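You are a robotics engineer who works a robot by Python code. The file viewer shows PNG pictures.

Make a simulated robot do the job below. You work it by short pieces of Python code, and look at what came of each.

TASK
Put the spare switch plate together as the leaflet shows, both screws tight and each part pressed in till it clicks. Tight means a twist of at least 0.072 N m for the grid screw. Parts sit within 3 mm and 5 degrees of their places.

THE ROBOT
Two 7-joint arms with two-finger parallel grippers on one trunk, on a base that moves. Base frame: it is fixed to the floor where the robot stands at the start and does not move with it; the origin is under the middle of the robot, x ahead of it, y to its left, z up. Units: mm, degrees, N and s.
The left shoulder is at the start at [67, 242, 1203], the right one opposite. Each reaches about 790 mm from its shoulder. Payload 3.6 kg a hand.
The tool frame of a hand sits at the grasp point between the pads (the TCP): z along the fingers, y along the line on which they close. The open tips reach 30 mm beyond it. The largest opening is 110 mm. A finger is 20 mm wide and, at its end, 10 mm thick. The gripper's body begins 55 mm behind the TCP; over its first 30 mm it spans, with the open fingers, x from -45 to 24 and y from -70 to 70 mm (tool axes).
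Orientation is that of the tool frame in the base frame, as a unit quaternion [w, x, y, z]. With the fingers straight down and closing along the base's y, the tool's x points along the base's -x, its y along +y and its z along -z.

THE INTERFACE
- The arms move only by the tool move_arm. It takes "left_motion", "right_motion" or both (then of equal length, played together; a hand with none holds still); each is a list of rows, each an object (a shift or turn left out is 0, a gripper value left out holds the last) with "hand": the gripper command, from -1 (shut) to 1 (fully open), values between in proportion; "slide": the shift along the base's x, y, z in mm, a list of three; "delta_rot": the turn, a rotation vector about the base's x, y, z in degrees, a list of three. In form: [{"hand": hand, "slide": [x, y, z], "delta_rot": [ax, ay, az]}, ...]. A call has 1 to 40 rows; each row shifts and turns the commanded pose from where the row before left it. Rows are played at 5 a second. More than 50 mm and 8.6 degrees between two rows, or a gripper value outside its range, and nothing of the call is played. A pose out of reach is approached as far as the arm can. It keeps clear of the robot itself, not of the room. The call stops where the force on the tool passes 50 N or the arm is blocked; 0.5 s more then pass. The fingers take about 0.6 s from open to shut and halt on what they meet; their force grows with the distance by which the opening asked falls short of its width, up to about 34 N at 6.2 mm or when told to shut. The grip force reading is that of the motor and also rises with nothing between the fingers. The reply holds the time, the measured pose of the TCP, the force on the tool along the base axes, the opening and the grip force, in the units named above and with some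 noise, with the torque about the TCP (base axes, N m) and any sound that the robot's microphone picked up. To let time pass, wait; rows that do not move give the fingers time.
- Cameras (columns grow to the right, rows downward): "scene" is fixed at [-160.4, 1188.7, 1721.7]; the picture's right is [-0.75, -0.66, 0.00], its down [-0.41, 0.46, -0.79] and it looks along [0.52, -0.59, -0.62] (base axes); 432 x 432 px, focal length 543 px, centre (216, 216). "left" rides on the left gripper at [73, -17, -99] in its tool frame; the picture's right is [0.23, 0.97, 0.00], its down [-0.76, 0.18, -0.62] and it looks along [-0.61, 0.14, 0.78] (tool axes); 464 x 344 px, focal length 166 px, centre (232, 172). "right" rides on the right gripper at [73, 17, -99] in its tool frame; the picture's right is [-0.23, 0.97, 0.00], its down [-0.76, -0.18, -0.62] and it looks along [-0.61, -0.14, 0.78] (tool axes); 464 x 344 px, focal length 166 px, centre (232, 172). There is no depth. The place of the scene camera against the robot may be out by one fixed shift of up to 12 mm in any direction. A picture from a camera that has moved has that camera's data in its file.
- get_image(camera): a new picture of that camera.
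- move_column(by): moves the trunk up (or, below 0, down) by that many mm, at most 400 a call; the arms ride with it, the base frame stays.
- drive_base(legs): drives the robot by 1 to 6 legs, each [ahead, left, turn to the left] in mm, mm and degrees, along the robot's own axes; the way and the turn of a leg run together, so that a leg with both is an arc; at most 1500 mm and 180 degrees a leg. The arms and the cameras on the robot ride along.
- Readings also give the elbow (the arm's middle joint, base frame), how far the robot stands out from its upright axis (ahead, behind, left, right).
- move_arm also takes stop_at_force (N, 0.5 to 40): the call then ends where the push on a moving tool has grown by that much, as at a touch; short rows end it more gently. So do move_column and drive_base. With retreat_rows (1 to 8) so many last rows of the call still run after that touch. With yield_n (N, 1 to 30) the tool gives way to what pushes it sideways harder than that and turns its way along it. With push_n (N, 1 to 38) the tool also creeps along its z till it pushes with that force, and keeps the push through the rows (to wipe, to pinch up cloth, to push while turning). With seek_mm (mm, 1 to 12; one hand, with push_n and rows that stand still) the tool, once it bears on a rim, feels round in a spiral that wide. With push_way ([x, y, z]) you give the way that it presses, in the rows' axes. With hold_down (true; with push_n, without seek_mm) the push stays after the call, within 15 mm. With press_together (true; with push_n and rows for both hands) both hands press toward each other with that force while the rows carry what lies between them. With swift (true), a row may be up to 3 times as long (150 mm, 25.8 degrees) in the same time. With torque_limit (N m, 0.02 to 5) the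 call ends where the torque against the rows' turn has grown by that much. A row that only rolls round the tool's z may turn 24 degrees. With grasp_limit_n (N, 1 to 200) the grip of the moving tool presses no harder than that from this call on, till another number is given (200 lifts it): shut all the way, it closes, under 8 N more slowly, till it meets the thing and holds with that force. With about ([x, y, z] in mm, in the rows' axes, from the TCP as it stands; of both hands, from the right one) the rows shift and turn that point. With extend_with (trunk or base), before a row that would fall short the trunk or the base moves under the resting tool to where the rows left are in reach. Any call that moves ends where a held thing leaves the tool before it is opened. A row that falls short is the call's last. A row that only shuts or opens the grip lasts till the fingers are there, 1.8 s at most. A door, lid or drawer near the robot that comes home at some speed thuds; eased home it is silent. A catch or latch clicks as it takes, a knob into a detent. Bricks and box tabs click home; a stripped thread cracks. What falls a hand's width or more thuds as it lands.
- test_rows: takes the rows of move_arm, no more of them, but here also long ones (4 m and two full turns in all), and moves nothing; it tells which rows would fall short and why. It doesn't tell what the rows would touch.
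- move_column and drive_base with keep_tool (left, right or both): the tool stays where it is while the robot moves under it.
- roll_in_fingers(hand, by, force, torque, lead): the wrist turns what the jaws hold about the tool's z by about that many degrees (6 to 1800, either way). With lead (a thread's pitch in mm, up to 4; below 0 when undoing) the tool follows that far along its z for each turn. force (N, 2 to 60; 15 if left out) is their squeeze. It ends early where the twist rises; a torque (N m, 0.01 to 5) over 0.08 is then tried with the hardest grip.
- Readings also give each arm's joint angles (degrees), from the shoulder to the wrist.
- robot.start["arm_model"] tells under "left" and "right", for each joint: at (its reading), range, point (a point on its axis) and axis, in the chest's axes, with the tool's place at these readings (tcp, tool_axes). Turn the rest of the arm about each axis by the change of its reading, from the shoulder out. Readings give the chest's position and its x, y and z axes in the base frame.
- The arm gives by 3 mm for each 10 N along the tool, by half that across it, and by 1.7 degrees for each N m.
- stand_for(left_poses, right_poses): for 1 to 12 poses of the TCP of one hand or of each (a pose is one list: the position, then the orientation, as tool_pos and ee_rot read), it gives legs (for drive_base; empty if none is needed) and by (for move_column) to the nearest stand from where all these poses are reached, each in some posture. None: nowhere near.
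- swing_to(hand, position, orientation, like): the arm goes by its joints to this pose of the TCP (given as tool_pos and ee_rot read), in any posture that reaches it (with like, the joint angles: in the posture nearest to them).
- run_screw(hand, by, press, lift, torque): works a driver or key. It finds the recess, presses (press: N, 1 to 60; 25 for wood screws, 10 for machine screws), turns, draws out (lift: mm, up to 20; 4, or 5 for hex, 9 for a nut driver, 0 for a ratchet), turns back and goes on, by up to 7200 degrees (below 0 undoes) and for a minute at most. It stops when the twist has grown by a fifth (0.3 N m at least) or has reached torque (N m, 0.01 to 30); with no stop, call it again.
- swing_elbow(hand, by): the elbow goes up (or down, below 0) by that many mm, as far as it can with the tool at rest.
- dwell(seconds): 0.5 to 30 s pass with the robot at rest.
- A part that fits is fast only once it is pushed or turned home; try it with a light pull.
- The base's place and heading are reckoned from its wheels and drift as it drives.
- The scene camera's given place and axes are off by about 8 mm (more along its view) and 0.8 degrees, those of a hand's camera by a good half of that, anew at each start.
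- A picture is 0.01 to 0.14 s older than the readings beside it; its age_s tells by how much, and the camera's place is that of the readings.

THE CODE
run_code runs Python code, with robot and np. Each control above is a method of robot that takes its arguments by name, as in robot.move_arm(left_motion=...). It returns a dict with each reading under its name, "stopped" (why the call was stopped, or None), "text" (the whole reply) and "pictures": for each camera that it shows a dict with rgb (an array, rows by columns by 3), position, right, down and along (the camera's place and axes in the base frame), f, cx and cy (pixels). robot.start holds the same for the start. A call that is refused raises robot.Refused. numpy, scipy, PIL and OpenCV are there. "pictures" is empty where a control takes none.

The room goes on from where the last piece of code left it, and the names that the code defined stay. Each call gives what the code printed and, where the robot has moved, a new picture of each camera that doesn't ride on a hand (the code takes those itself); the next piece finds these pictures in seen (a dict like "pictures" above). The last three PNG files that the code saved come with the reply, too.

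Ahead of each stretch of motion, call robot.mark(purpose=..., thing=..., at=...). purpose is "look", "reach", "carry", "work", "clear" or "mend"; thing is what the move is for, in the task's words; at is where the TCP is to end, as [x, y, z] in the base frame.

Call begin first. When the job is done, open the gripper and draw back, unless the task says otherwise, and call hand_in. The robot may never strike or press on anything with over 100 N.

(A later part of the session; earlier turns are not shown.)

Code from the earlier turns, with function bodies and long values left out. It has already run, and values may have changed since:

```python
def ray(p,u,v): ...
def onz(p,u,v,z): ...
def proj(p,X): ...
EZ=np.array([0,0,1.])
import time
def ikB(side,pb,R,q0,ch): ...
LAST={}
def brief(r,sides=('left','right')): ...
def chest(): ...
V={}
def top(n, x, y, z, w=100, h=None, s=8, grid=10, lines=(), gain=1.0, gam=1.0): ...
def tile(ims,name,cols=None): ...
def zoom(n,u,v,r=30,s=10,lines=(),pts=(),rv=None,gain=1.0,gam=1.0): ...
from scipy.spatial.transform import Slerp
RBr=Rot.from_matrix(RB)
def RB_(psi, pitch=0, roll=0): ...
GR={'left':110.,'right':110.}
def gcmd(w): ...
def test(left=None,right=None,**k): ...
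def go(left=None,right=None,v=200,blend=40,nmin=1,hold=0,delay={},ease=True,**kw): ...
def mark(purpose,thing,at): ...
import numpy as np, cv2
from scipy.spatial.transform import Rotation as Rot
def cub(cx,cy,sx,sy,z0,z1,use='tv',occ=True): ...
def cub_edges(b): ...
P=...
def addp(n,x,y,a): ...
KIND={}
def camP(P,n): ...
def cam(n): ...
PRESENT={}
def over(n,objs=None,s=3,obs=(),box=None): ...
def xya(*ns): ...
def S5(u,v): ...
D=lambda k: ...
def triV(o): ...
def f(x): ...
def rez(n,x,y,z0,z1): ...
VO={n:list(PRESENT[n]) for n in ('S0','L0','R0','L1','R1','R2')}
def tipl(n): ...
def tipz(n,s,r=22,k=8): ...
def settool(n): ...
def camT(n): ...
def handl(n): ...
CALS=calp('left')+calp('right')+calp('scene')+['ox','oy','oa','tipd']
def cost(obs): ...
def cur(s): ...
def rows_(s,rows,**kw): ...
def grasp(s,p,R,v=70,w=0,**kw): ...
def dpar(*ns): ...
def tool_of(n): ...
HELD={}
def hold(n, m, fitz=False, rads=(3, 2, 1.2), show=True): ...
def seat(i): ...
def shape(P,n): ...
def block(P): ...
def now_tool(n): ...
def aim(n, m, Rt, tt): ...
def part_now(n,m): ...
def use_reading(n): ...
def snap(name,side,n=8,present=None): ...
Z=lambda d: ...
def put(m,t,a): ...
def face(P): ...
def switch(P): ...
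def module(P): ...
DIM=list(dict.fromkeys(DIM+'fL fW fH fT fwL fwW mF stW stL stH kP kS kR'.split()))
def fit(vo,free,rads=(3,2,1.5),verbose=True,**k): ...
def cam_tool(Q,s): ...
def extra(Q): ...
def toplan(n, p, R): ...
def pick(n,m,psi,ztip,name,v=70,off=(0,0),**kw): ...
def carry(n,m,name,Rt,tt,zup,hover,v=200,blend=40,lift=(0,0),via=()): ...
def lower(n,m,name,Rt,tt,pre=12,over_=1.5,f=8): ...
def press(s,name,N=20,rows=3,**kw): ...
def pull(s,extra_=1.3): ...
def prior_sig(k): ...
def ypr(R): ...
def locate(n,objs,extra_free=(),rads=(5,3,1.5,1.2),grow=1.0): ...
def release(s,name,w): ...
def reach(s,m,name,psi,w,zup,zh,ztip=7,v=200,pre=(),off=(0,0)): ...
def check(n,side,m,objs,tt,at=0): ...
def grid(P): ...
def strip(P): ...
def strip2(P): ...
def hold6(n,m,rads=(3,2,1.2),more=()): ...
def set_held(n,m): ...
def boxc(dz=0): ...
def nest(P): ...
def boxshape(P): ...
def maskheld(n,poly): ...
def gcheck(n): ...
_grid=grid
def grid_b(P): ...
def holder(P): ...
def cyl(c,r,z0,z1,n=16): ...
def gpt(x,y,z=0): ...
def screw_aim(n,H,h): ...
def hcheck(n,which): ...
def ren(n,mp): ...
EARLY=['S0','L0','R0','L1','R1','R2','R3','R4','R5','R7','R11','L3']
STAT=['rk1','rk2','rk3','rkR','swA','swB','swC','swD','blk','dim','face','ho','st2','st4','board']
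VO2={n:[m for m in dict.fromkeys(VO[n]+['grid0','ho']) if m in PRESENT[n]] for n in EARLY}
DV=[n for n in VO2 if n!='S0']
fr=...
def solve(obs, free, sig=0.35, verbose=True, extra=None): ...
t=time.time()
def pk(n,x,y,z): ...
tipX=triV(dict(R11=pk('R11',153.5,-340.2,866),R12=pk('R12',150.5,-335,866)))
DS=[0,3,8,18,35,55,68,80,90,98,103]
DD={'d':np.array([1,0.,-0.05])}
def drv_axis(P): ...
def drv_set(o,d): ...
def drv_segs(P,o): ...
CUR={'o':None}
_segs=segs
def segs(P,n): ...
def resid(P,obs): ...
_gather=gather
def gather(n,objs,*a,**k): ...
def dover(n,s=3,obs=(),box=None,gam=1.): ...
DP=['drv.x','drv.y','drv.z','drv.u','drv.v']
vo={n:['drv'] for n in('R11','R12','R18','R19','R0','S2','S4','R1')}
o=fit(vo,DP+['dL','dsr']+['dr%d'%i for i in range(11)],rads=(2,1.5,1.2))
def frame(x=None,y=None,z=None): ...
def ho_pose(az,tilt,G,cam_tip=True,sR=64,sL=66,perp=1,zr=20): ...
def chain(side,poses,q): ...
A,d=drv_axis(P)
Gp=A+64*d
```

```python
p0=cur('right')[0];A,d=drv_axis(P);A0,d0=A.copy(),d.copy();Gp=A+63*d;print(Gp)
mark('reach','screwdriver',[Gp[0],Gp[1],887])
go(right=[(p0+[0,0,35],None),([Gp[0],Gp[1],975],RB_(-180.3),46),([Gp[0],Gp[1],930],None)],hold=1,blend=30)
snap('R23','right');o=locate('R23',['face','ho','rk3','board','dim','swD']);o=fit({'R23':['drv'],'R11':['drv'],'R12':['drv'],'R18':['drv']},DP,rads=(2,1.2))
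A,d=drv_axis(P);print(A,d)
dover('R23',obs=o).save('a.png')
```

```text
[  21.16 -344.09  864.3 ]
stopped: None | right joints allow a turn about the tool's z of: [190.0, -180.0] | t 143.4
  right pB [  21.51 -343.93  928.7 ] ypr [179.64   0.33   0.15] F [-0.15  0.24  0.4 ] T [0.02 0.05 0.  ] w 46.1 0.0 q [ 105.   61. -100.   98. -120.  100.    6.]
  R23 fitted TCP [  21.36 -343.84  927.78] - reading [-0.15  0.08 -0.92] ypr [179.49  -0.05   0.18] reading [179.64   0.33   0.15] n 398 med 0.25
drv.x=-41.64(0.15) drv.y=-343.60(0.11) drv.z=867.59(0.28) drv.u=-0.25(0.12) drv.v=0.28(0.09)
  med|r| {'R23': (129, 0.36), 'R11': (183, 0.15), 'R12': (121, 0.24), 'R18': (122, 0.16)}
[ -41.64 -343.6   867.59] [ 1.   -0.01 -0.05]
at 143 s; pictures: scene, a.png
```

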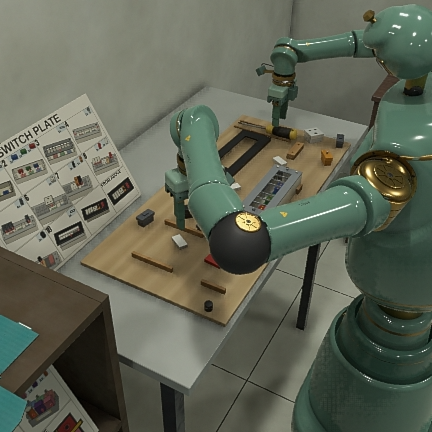

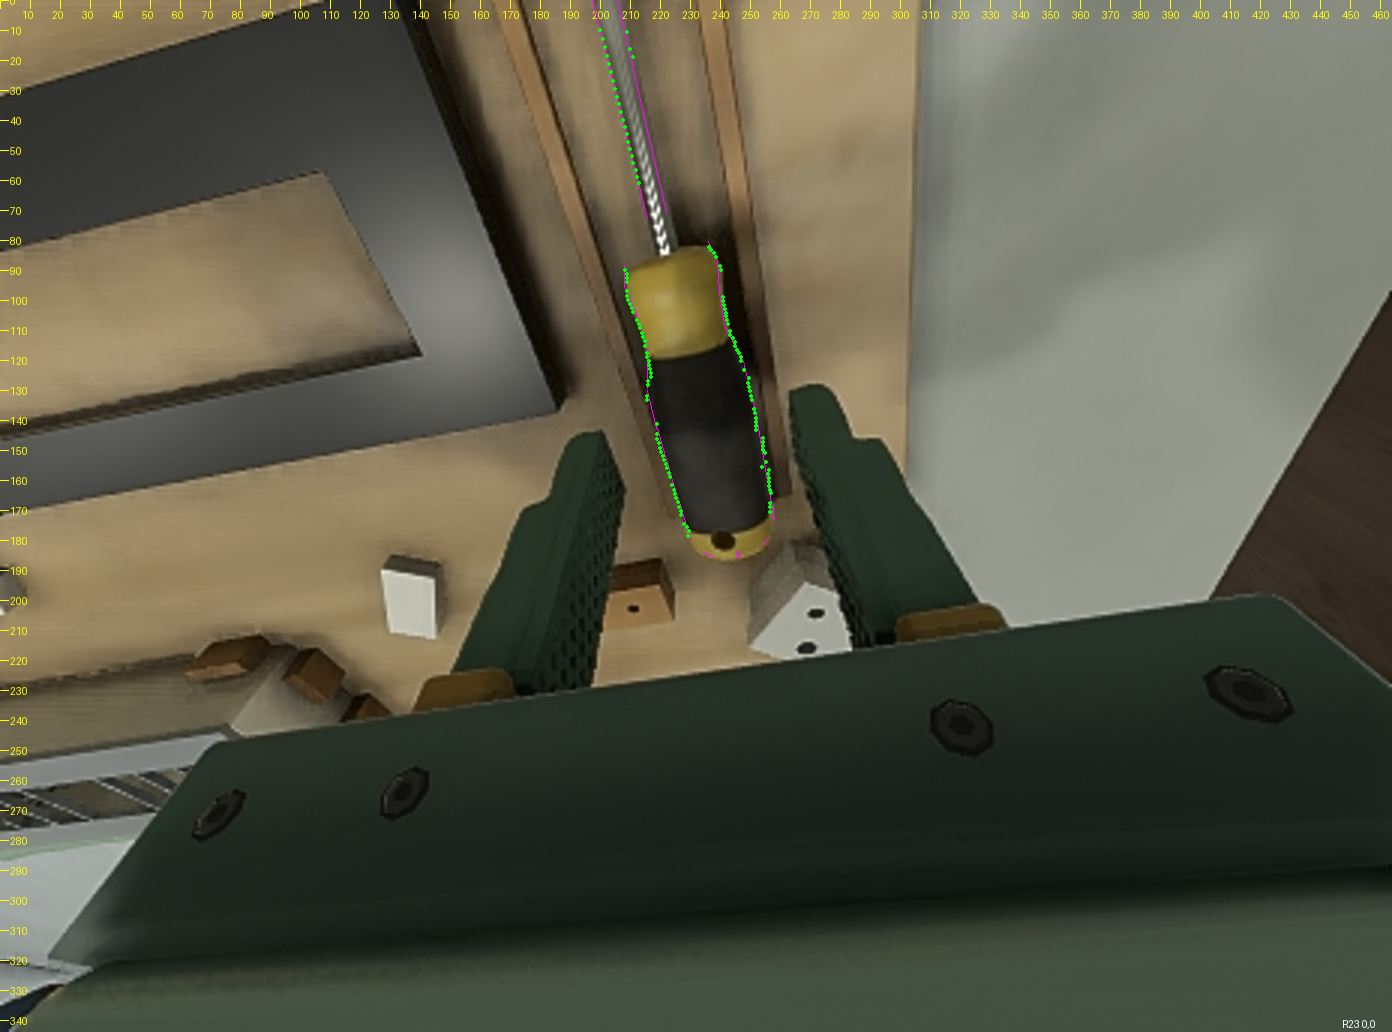

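```python
A0,d0=drv_axis(P);Gp=A0+61*d0
p,R=toplan('R23',[Gp[0],Gp[1],887.5],RB_(-180.3))
mark('reach','screwdriver',p)
grasp('right',p,R,v=70,grasp_limit_n=200)
snap('R24','right');o=locate('R24',['face','ho','rk3','board','dim','swD']);V['R24']['grow']=1.
def zcon(Q):
    A,d=drv_axis(Q);return np.array([(A[2]-A0[2])/0.3,(d[2]-d0[2])/0.003,(A[0]-A0[0])/0.5])
o=fit({'R24':['drv']},DP,rads=(2,1.2),extra=zcon)
def dhold(n):
    tp,tR=tool_of(n);A,d=drv_axis(P);HELD['drv',V[n]['side']]=(tR.T@(A-tp),tR.T@d);print('driver in',V[n]['side'],HELD['drv',V[n]['side']][0],np.round(HELD['drv',V[n]['side']][1]*57.3,2))
dhold('R24');PICK=(cur('right')[0].copy(),cur('right')[1])
dover('R24',obs=o).save('a.png')
```

```text
stopped: None | right joints allow a turn about the tool's z of: [170.0, -180.0] | t 145.2
  right pB [  19.02 -344.48  886.9 ] ypr [-179.77    0.24   -0.09] F [-1.13 -0.46  0.4 ] T [ 0.    0.   -0.02] w 32.2 33.5 q [ 100.   60. -100.   97. -120.   94.    8.]
  cur [  19.02 -344.48  886.9 ]
  R24 fitted TCP [  19.54 -344.16  887.11] - reading [0.52 0.32 0.21] ypr [-179.93    0.11   -0.29] reading [-179.77    0.24   -0.09] n 305 med 0.2
drv.x=-41.47(0.34) drv.y=-343.32(0.15) drv.z=867.76(0.28) drv.u=-0.14(0.17) drv.v=0.41(0.08)
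  med|r| {'R24': (135, 0.31)}
driver in right [-61.05  -0.81  19.24] [57.23  0.53  2.8 ]
at 145 s; pictures: scene, a.png
```

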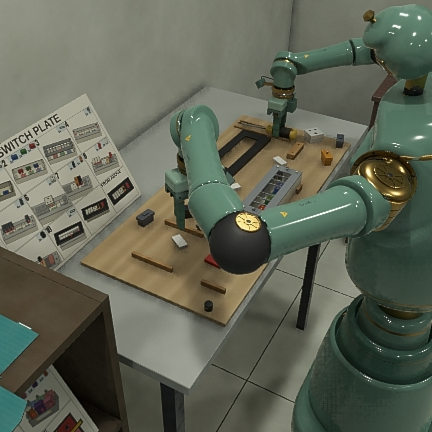

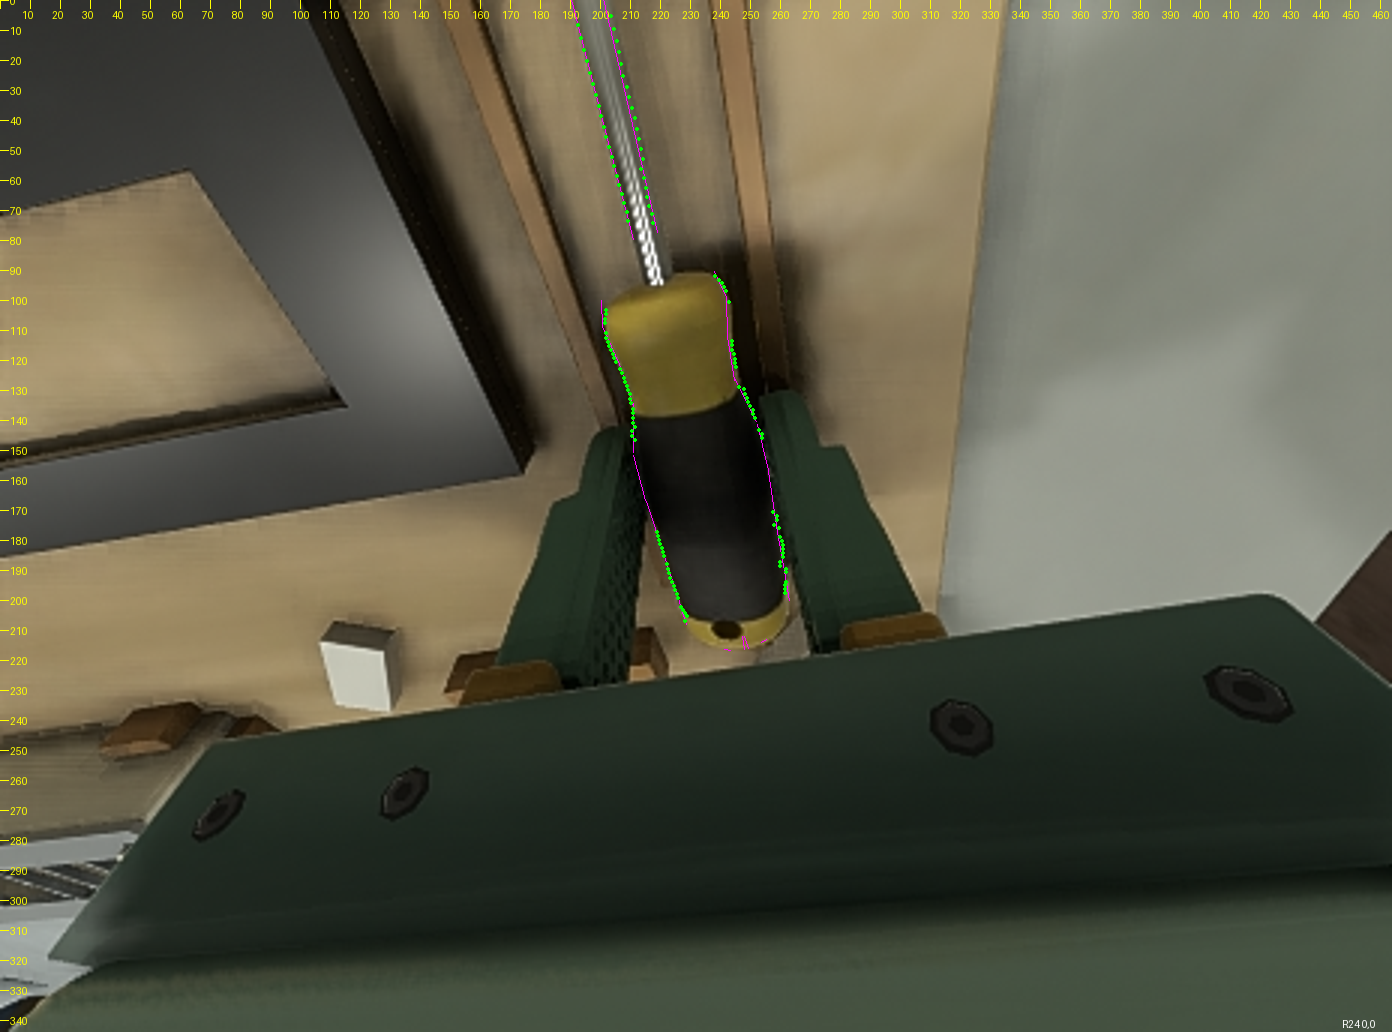

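```python
def right_for(a,b,G,s=61):
    # right tool pose that puts the driver's axis along a, its point s at G, fingers about along b
    o,d=HELD['drv','right'];zt=np.array([0,0,1.]);zt=zt-d*(zt@d);zt/=np.linalg.norm(zt)
    R=frame(x=a,z=b)*frame(x=d,z=zt).inv();return np.array(G,float)-R.apply(o+s*d),R
GH=np.array([-70,-30,1060.])
_,_,_,Rl,a,b=ho_pose(-60,45,GH,True,perp=-1)
pr,Rr=right_for(a,b,GH)
def left_at(s,Rl_=None): return GH+a*(s-61-30)
p0=cur('right')[0]
wr=[(p0+[0,0,70],None),([-15,-200,1050],RB_(-215)),(pr,Rr)]
Rl0=frame(x=b,z=a)
for nm,RL,s in(('perp',Rl,66),('perp',Rl,56),('perp',Rl,45),('same',Rl0,46)):
    print(nm,s,end=' ');test(right=wr,left=[(left_at(-70)+[0,30,0],Slerp([0,1],Rot.concatenate([cur('left')[1],RL]))(0.9),48),(left_at(-15),RL),(left_at(s),None)])
```

```text
perp 66 [20, 20] every row is in reach
perp 56 [19, 19] every row is in reach
perp 45 [19, 19] every row is in reach
same 46 [14, 14] every row is in reach
at 145 s; pictures: scene
```

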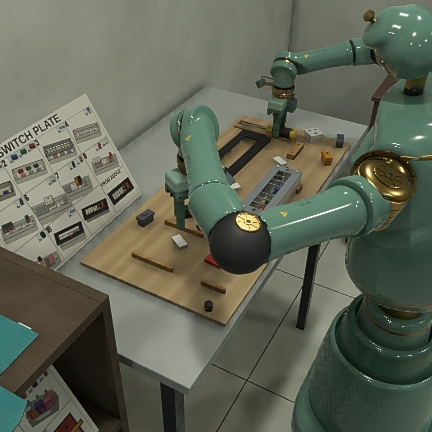

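```python
wl=[(left_at(-70)+[0,30,0],Slerp([0,1],Rot.concatenate([cur('left')[1],Rl]))(0.9),48),(left_at(-16),Rl)]
mark('carry','screwdriver',pr)
go(right=wr,left=wl,hold=1,v=170)
snap('L22','left');snap('R25','right');snap('S5','scene')
def drv_from(n):
    tp,tR=tool_of(n);o,d=HELD['drv',V[n]['side']];drv_set(tp+tR@o,tR@d)
drv_from('R25')
dover('L22').save('a.png');dover('R25').save('b.png');u,v=proj(cam('S5'),GH);dover('S5',8,box=(u,v,70,70)).save('c.png')
```

```text
stopped: None | left joints allow a turn about the tool's z of: [160.0, -200.0] / right joints allow a turn about the tool's z of: [70.0, -270.0] | t 149.3
  left pB [-106.71   34.69 1135.4 ] ypr [-150.03    0.1    44.9 ] F [ 0.8  -0.08 -0.5 ] T [-0.   -0.01  0.01] w 48.4 0.1 q [103.  37. -62. 136. 110. -90. -21.]
  right pB [ -61.12  -42.04 1076.2 ] ypr [120.74 -42.23  -0.11] F [-0.13  0.75  0.2 ] T [0.03 0.   0.02] w 32.2 33.9 q [ 92.  34. -64. 103. -92. 103.  99.]
at 149 s; pictures: scene, a.png, b.png, c.png
```

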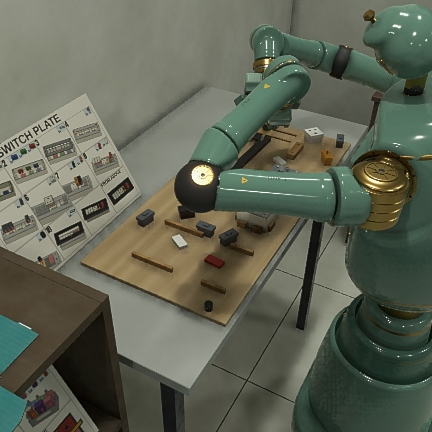

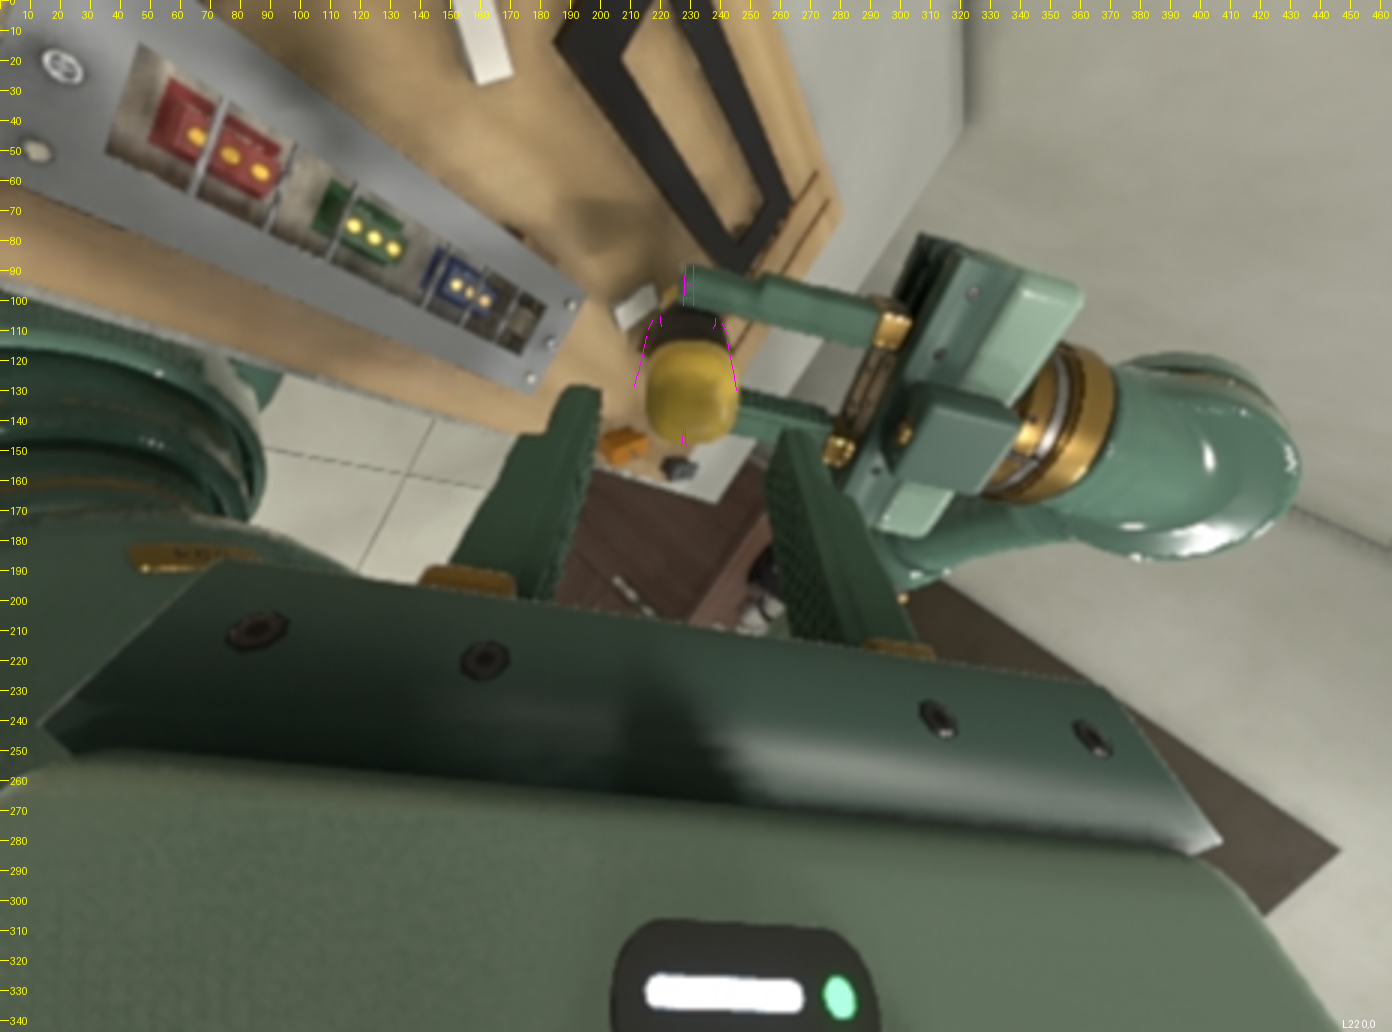

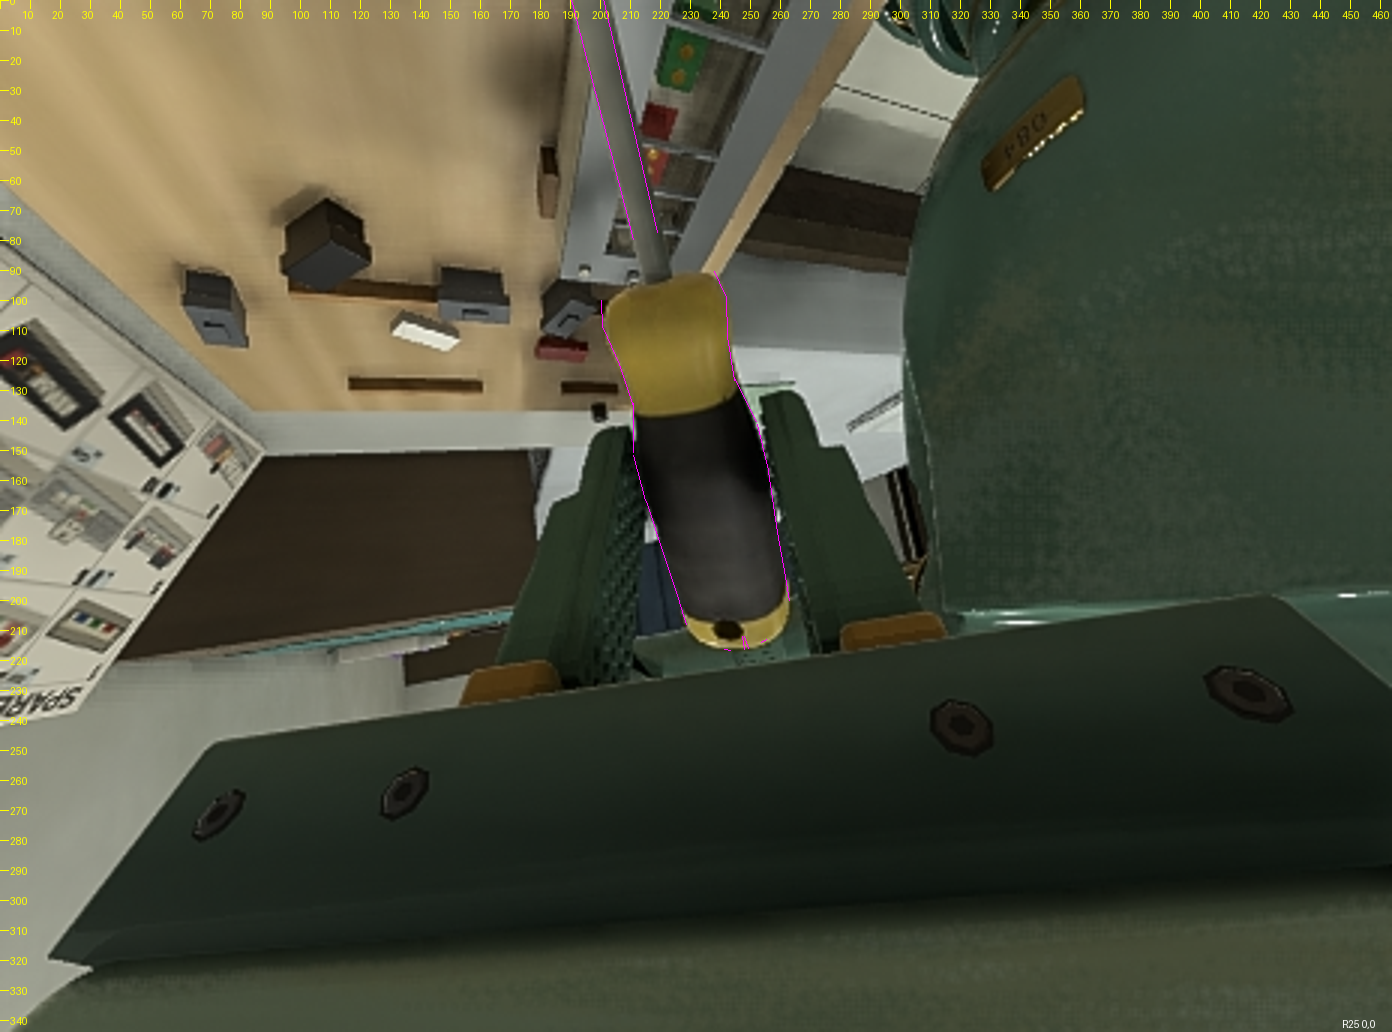

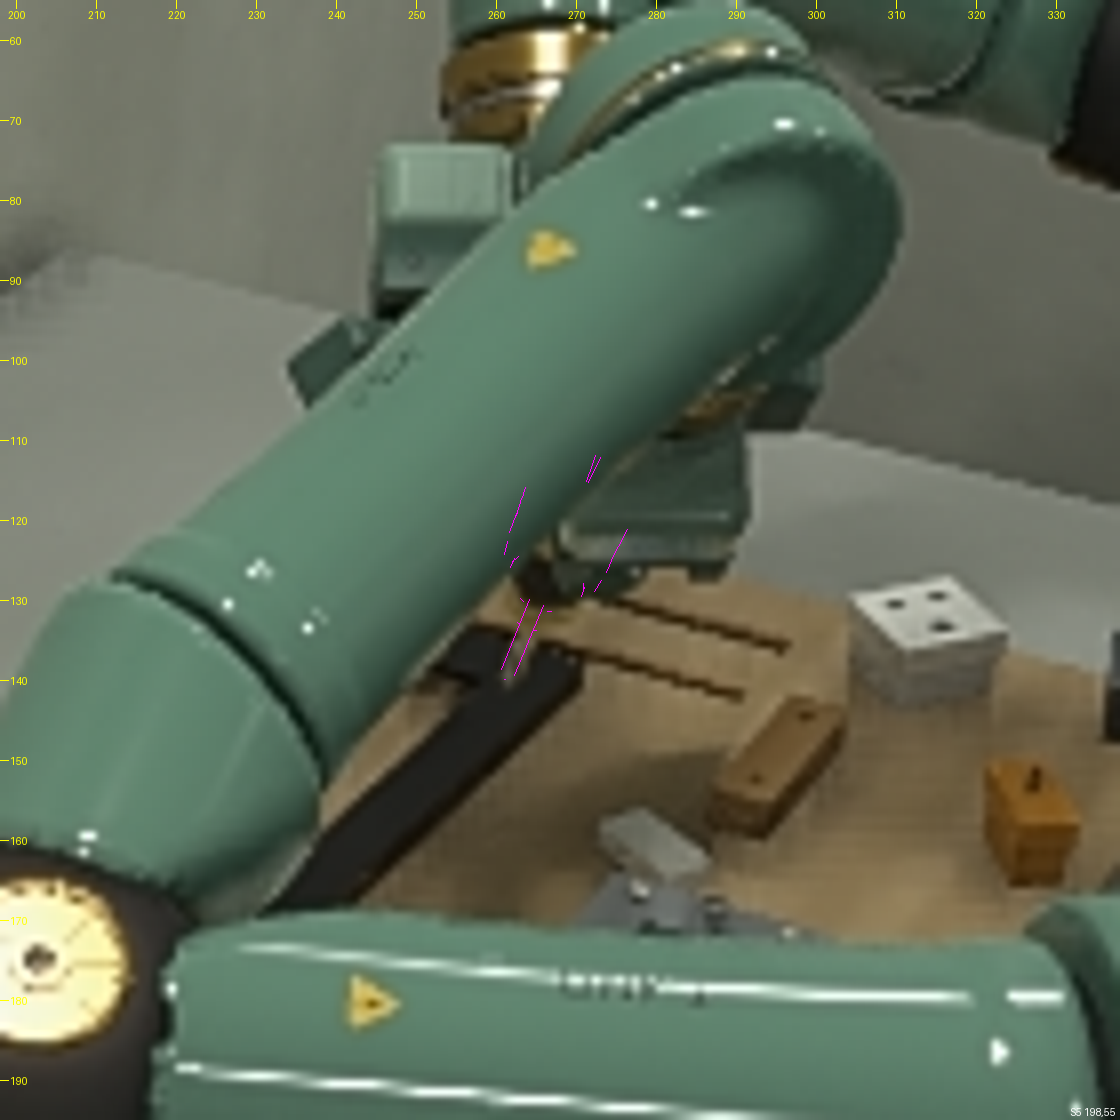

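```python
tpL,tRL=tool_of('L22');A,d=drv_axis(P);oT,dT=tRL.T@(A-tpL),tRL.T@d;print('axis in left by readings',oT,dT*57.3)
c=cam_tool(P,'left')
def ring(o,d,s,rx,ry,n=32,e=2.6):
    t=np.arange(n+1)*2*np.pi/n;p=o+s*d+np.c_[rx*np.sign(np.cos(t))*np.abs(np.cos(t))**(2/e),ry*np.sign(np.sin(t))*np.abs(np.sin(t))**(2/e),0*t]
    return [(tpL+tRL@p[i],tpL+tRL@p[i+1]) for i in range(n)]
print('centre by picture',onz(c,230.5,131.5,oT[2]+8))
tpR,tRR=tool_of('R25');E=[]
for s in(1,-1): E+=cub_edges(cub(0,s*(16.4+5),20,10,0,30,'tvb'))
FL=[(tpR+tRR@x,tpR+tRR@y) for x,y in E]
tile([zoom('L22',238,120,35,10,gam=.8,lines=FL+ring(oT,dT,9,16.3,15)+ring(oT,dT,3,12.5,11.5)),zoom('L22',238,120,35,10,gam=.8)],'a.png')
```

```text
axis in left by readings [ 1.24 -0.82 44.93] [-0.06  0.14 57.3 ]
centre by picture [ 3.63  0.62 52.93]
at 149 s; pictures: a.png
```

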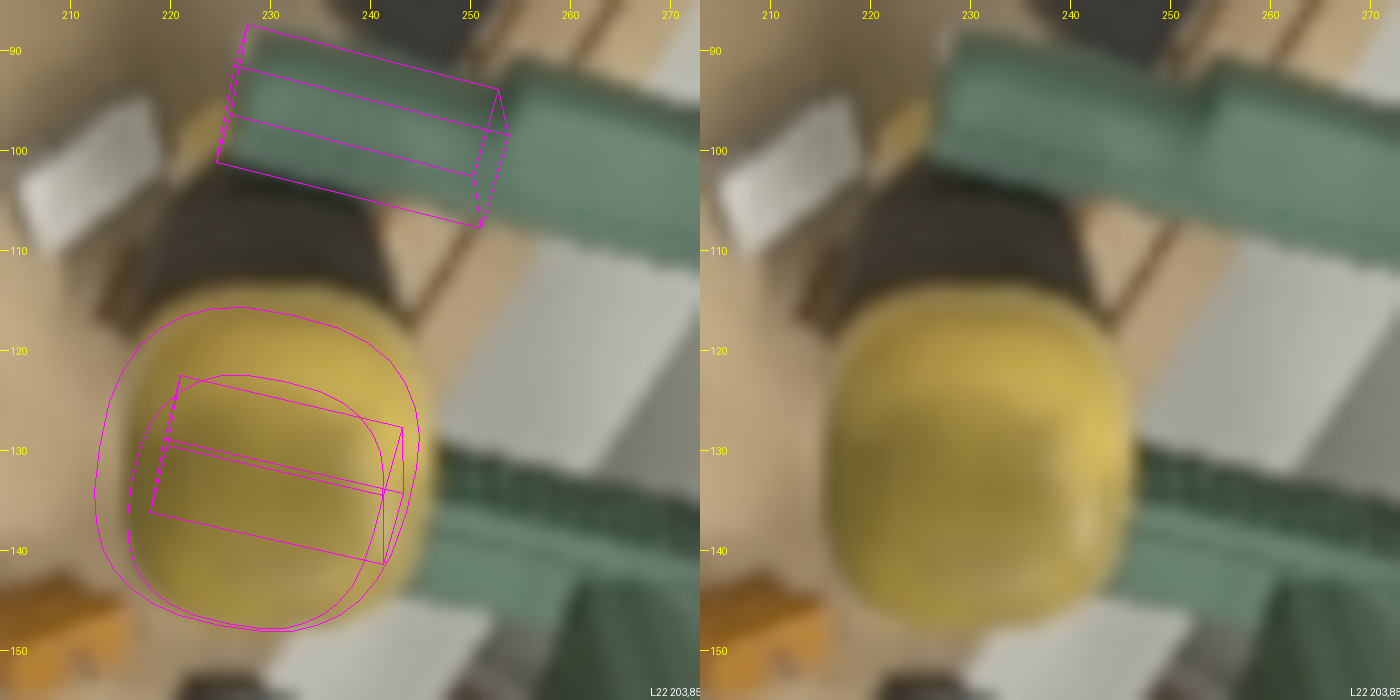

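```python
pL,RL=cur('left')
tgt=pL+RL.apply([1.6,0.9,oT[2]+64-30])
mark('reach','screwdriver',tgt)
r=go(left=[(pL+RL.apply([1.6,0.9,12]),None),(tgt,None)],v=70,blend=5,hold=1)
snap('L23','left');snap('R26','right')
tpL,tRL=tool_of('L23');drv_from('R26');A,d=drv_axis(P);print('axis in left by readings',tRL.T@(A-tpL),tRL.T@d*57.3)
tile([zoom('L23',232,150,70,5,rv=80,gam=.8),zoom('R26',240,160,70,5,rv=80,gam=.8)],'a.png')
```

```text
stopped: None | left joints allow a turn about the tool's z of: [150.0, -190.0] | t 151.2
  left pB [ -78.69  -12.08 1080.6 ] ypr [-149.97   -0.03   44.85] F [-0.06  0.63 -0.1 ] T [ 0.01 -0.    0.07] w 48.4 0.1 q [ 95.  28. -68. 130.  94. -88. -22.]
axis in left by readings [  0.4   -0.77 -32.03] [-0.04  0.14 57.3 ]
at 151 s; pictures: scene, a.png
```

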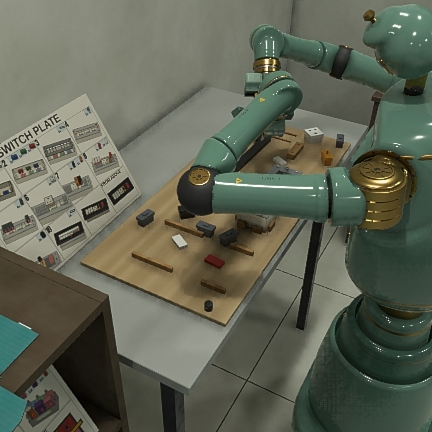

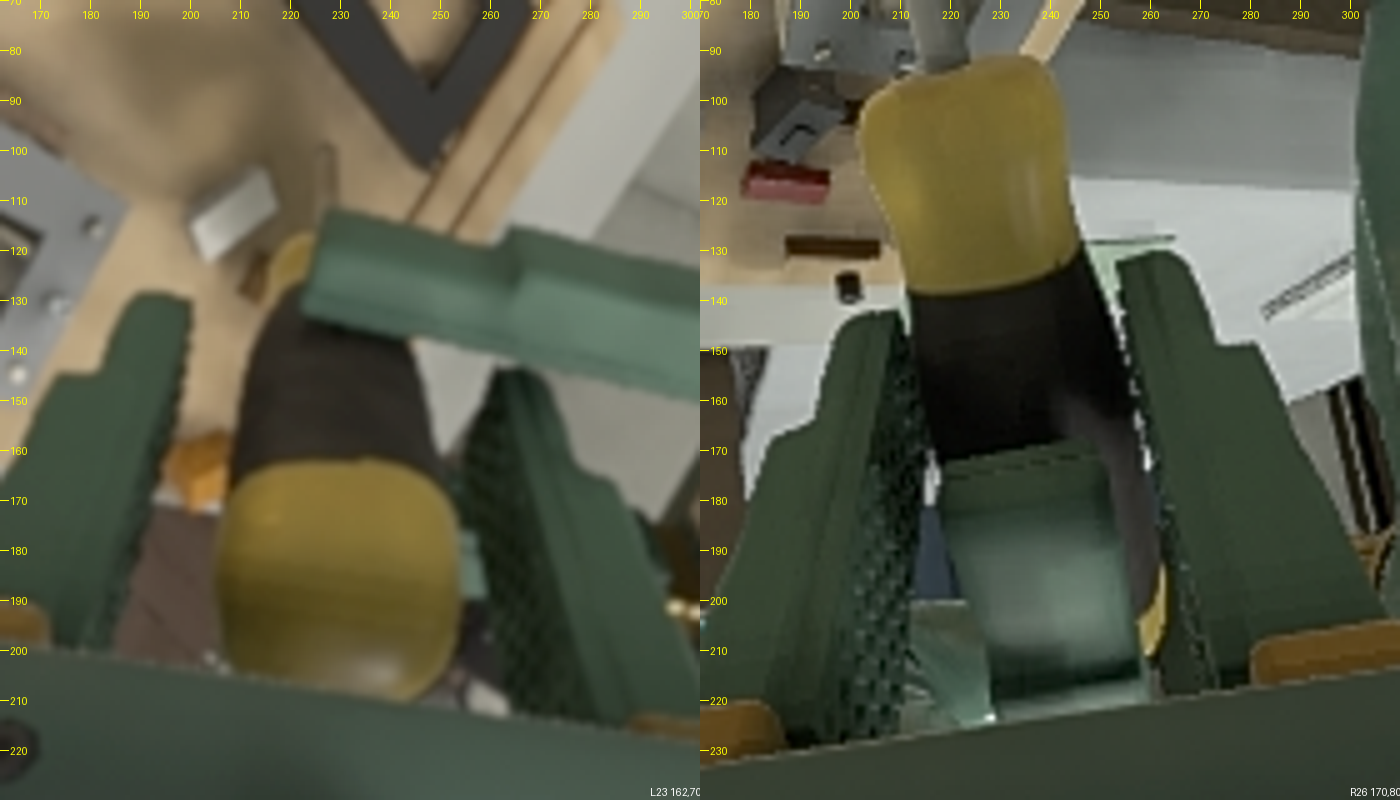

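```python
tpR,tRR=tool_of('R26');E=cub_edges(cub(0,(24.2+5),20,10,0,30,'tvb'))
FL=[(tpL+tRL@x,tpL+tRL@y) for x,y in E]
tipw=A+d*P['dL']
tile([zoom('R26',238,185,35,10,gam=.6,lines=FL),zoom('L23',228,110,35,10,gam=.9,lines=[(A+d*110,tipw)])],'a.png')
print(ray(c,227.2,99.3)/ray(c,227.2,99.3)[2],onz(c,227.2,99.3,-32+203.5))
```

```text
[-0.26  0.04  1.  ] [  0.15  -3.93 171.5 ]
at 151 s; pictures: a.png
```

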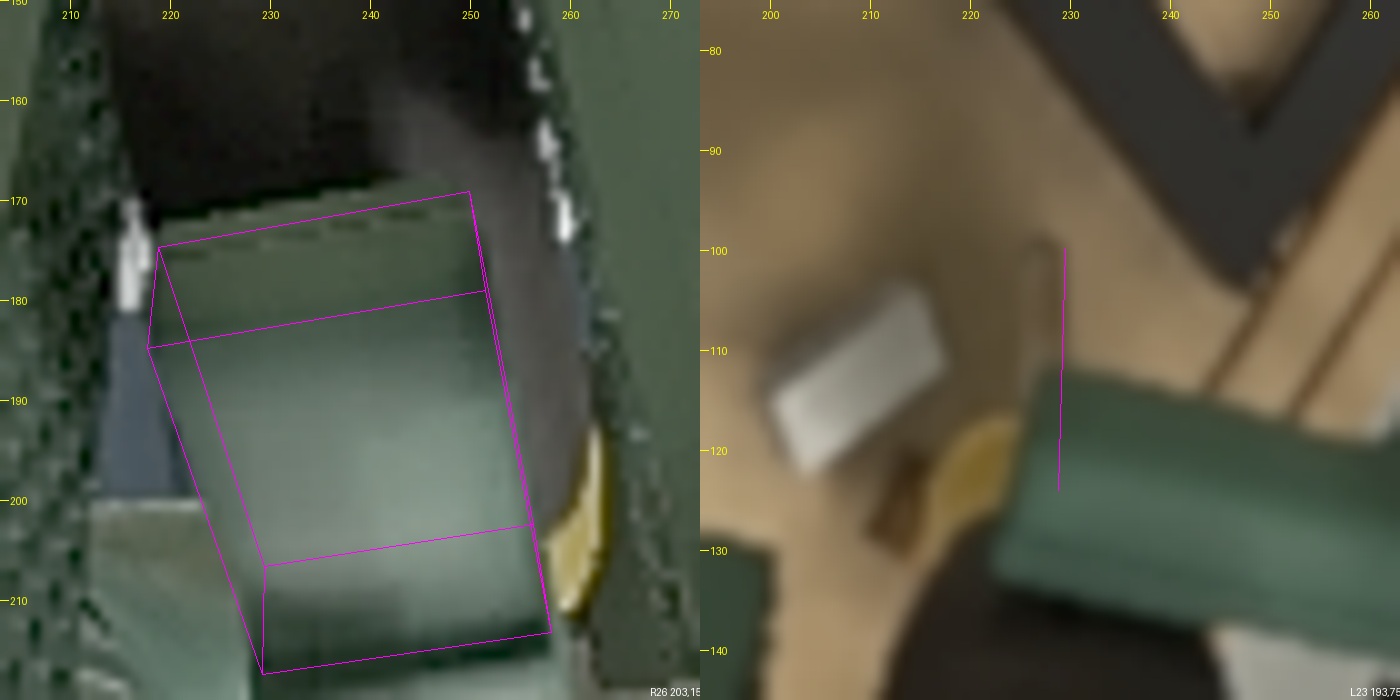

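```python
mark('reach','screwdriver',cur('left')[0])
r=rows_('left',[{'hand':-1}]);GR['left']=0.
assert 26<r['left_width']<34
HO=dict(pr=cur('right')[0].copy(),Rr=cur('right')[1],pl=cur('left')[0].copy(),Rl=cur('left')[1])
mark('clear','screwdriver',[-20,-240,1030])
r=rows_('right',[{'hand':gcmd(47)}]);GR['right']=47.;brief(r,('left',))
pR,RR=cur('right');bb=RR.apply([0,0,1])
SL=np.array([gpt(0,105)[0],gpt(0,105)[1],906.]);SR=np.array([gpt(0,-105)[0],gpt(0,-105)[1],905.5]);print(SL,SR)
RD=RB_(-150)
wr=[(pR-70*bb,None),([-20,-240,1030],None)]
wl=[(SL+[0,0,171.5+40],RD),(SL+[0,0,171.5+14],None)]
test(right=wr,left=wl)
mark('carry','screwdriver',SL+[0,0,178])
go(right=wr,left=wl,delay={'left':3},hold=1,v=170,blend=25)
snap('L24','left',16);snap('R27','right',12)
o=locate('L24',['grid','rk3','rk2','ho','st4','swC','rkR','board','swB']);o+=locate('R27',['grid','rk2','rk1','swC','swB','swA','blk','face','board','rkR'])
over('L24',['grid'],obs=o).save('a.png');over('R27',['grid'],obs=o).save('b.png')
```

```text
stopped: None | left joints allow a turn about the tool's z of: [150.0, -190.0] | t 151.9
  left pB [ -78.52  -11.81 1081.  ] ypr [-149.96    0.     44.75] F [ 1.66 -0.8   0.5 ] T [0.02 0.01 0.03] w 29.0 33.6 q [ 95.  28. -68. 130.  95. -88. -22.]
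  cur [ -78.52  -11.81 1081.  ]
stopped: None | right joints allow a turn about the tool's z of: [70.0, -270.0] | t 152.4
  right pB [ -60.68  -42.35 1075.9 ] ypr [120.06 -42.3   -0.07] F [-0.15  0.24  0.4 ] T [ 0.01  0.02 -0.02] w 47.0 0.0 q [ 91.  34. -64. 103. -92. 103.  99.]
  cur [ -60.68  -42.35 1075.9 ]
stopped: None | right joints allow a turn about the tool's z of: [70.0, -270.0] | t 152.4
  left pB [ -78.79  -11.65 1081.  ] ypr [-150.     -0.09   44.71] F [0.68 0.25 0.5 ] T [0.02 0.01 0.  ] w 29.0 34.0 q [ 95.  28. -68. 130.  95. -88. -22.]
[-108.2   112.07  906.  ] [-108.52  -97.93  905.5 ]
[8, 8] every row is in reach
stopped: None | left joints allow a turn about the tool's z of: [170.0, -240.0] / right joints allow a turn about the tool's z of: [110.0, -230.0] | t 155.0
  left pB [-108.67  111.02 1091.4 ] ypr [-150.03    0.11    0.04] F [-0.09  0.94 -1.1 ] T [-0.02 -0.01  0.03] w 29.0 33.9 q [ 122.   33.  -86.  119.  152. -116.  -23.]
  right pB [ -20.74 -240.46 1031.5 ] ypr [120.06 -42.3   -0.07] F [-0.05  0.22  0.4 ] T [-0.01  0.01 -0.02] w 47.0 0.1 q [ 92.  57. -71.  90. -93. 119.  58.]
  L24 fitted TCP [-109.04  111.82 1091.64] - reading [-0.37  0.8   0.24] ypr [-149.99   -0.12    0.03] reading [-150.03    0.11    0.04] n 594 med 0.17
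  R27 fitted TCP [ -19.26 -240.75 1030.99] - reading [ 1.48 -0.29 -0.51] ypr [119.93 -42.41  -0.01] reading [120.06 -42.3   -0.07] n 562 med 0.15
at 155 s; pictures: scene, a.png, b.png
```

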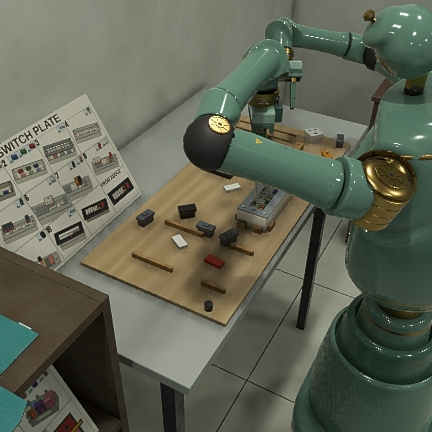

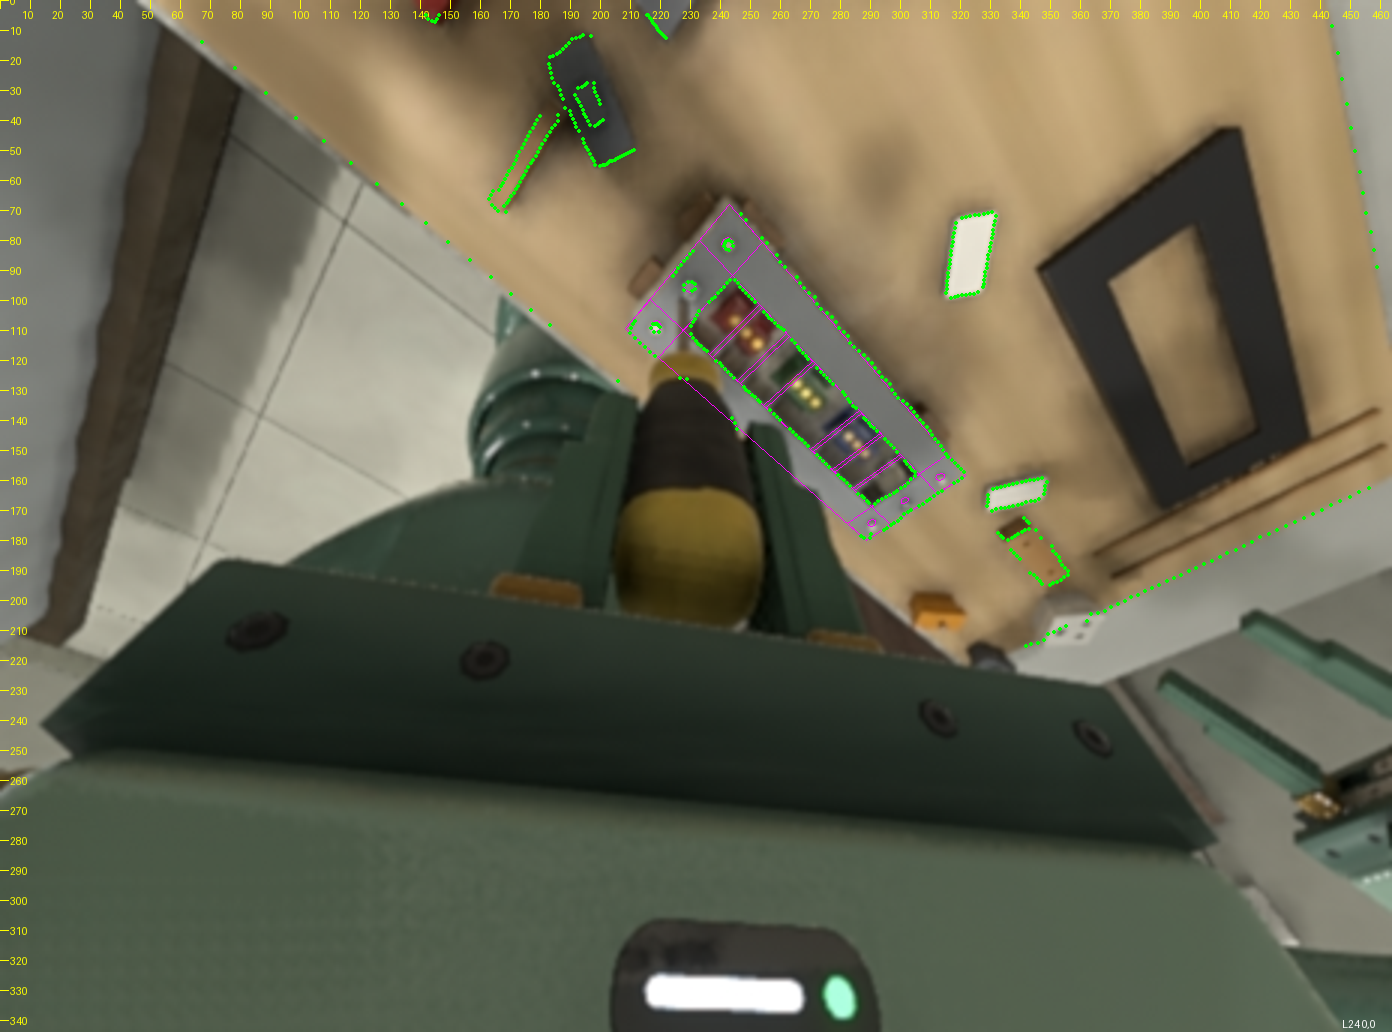

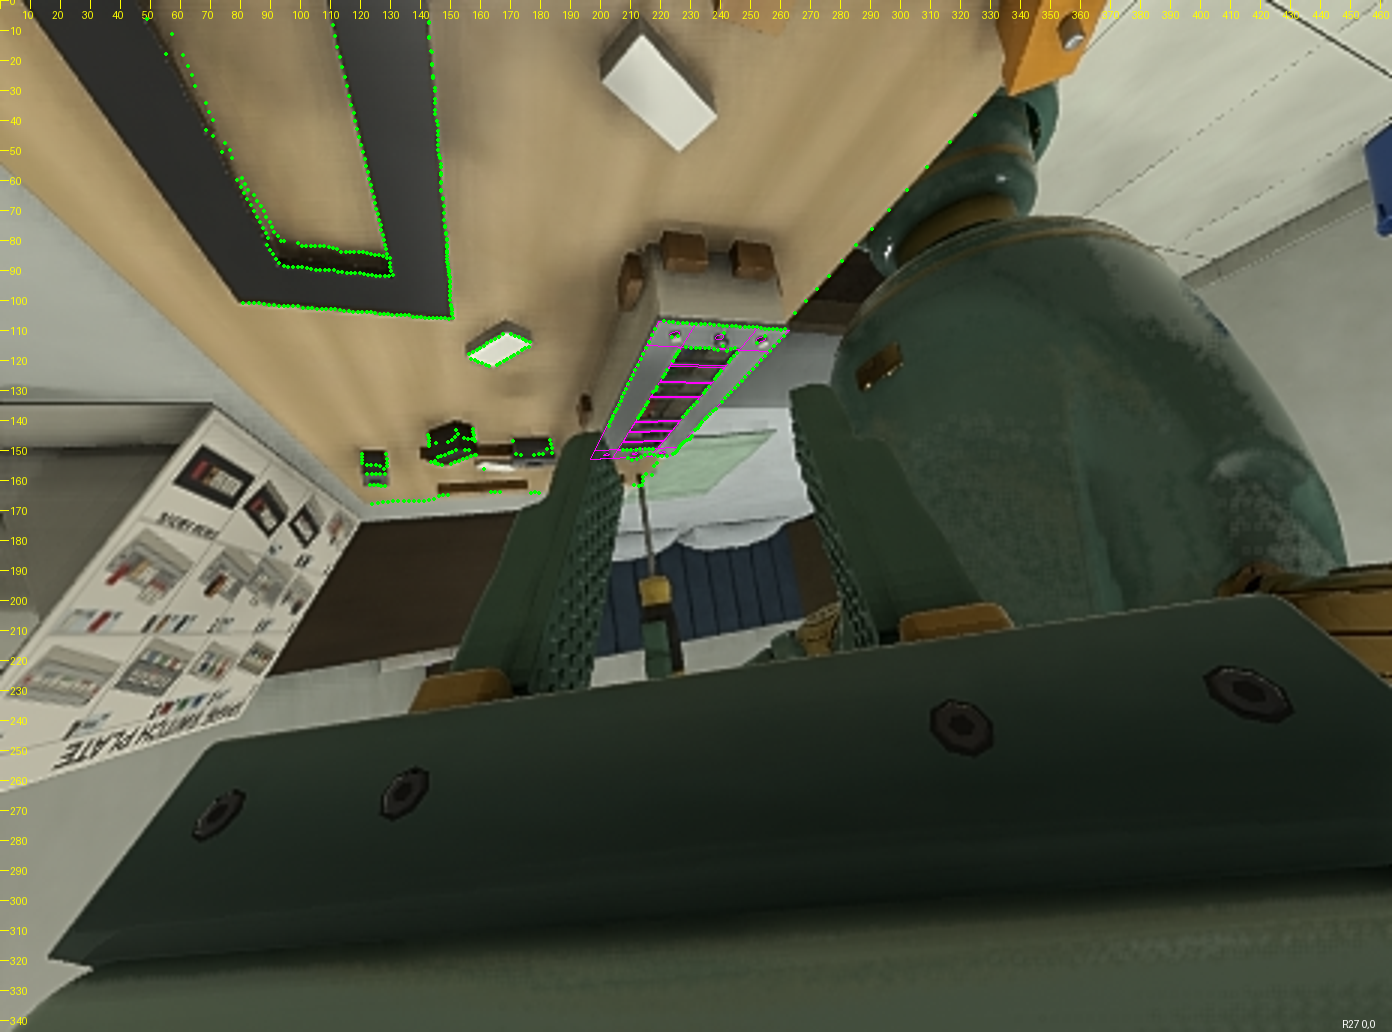

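```python
tp,tR=tool_of('L24');ax=[(tp+tR@[0,0,70],tp+tR@[0,0,171.5])]
tile([zoom('L24',228,103,18,19),zoom('R27',215,172,24,14),zoom('L24',228,103,18,19,lines=ax+cyl(SL,4.3,903,906)),zoom('R27',215,172,24,14,lines=ax+cyl(SL,4.3,903,906))],'a.png',2)
```

```text
at 155 s; pictures: a.png
```

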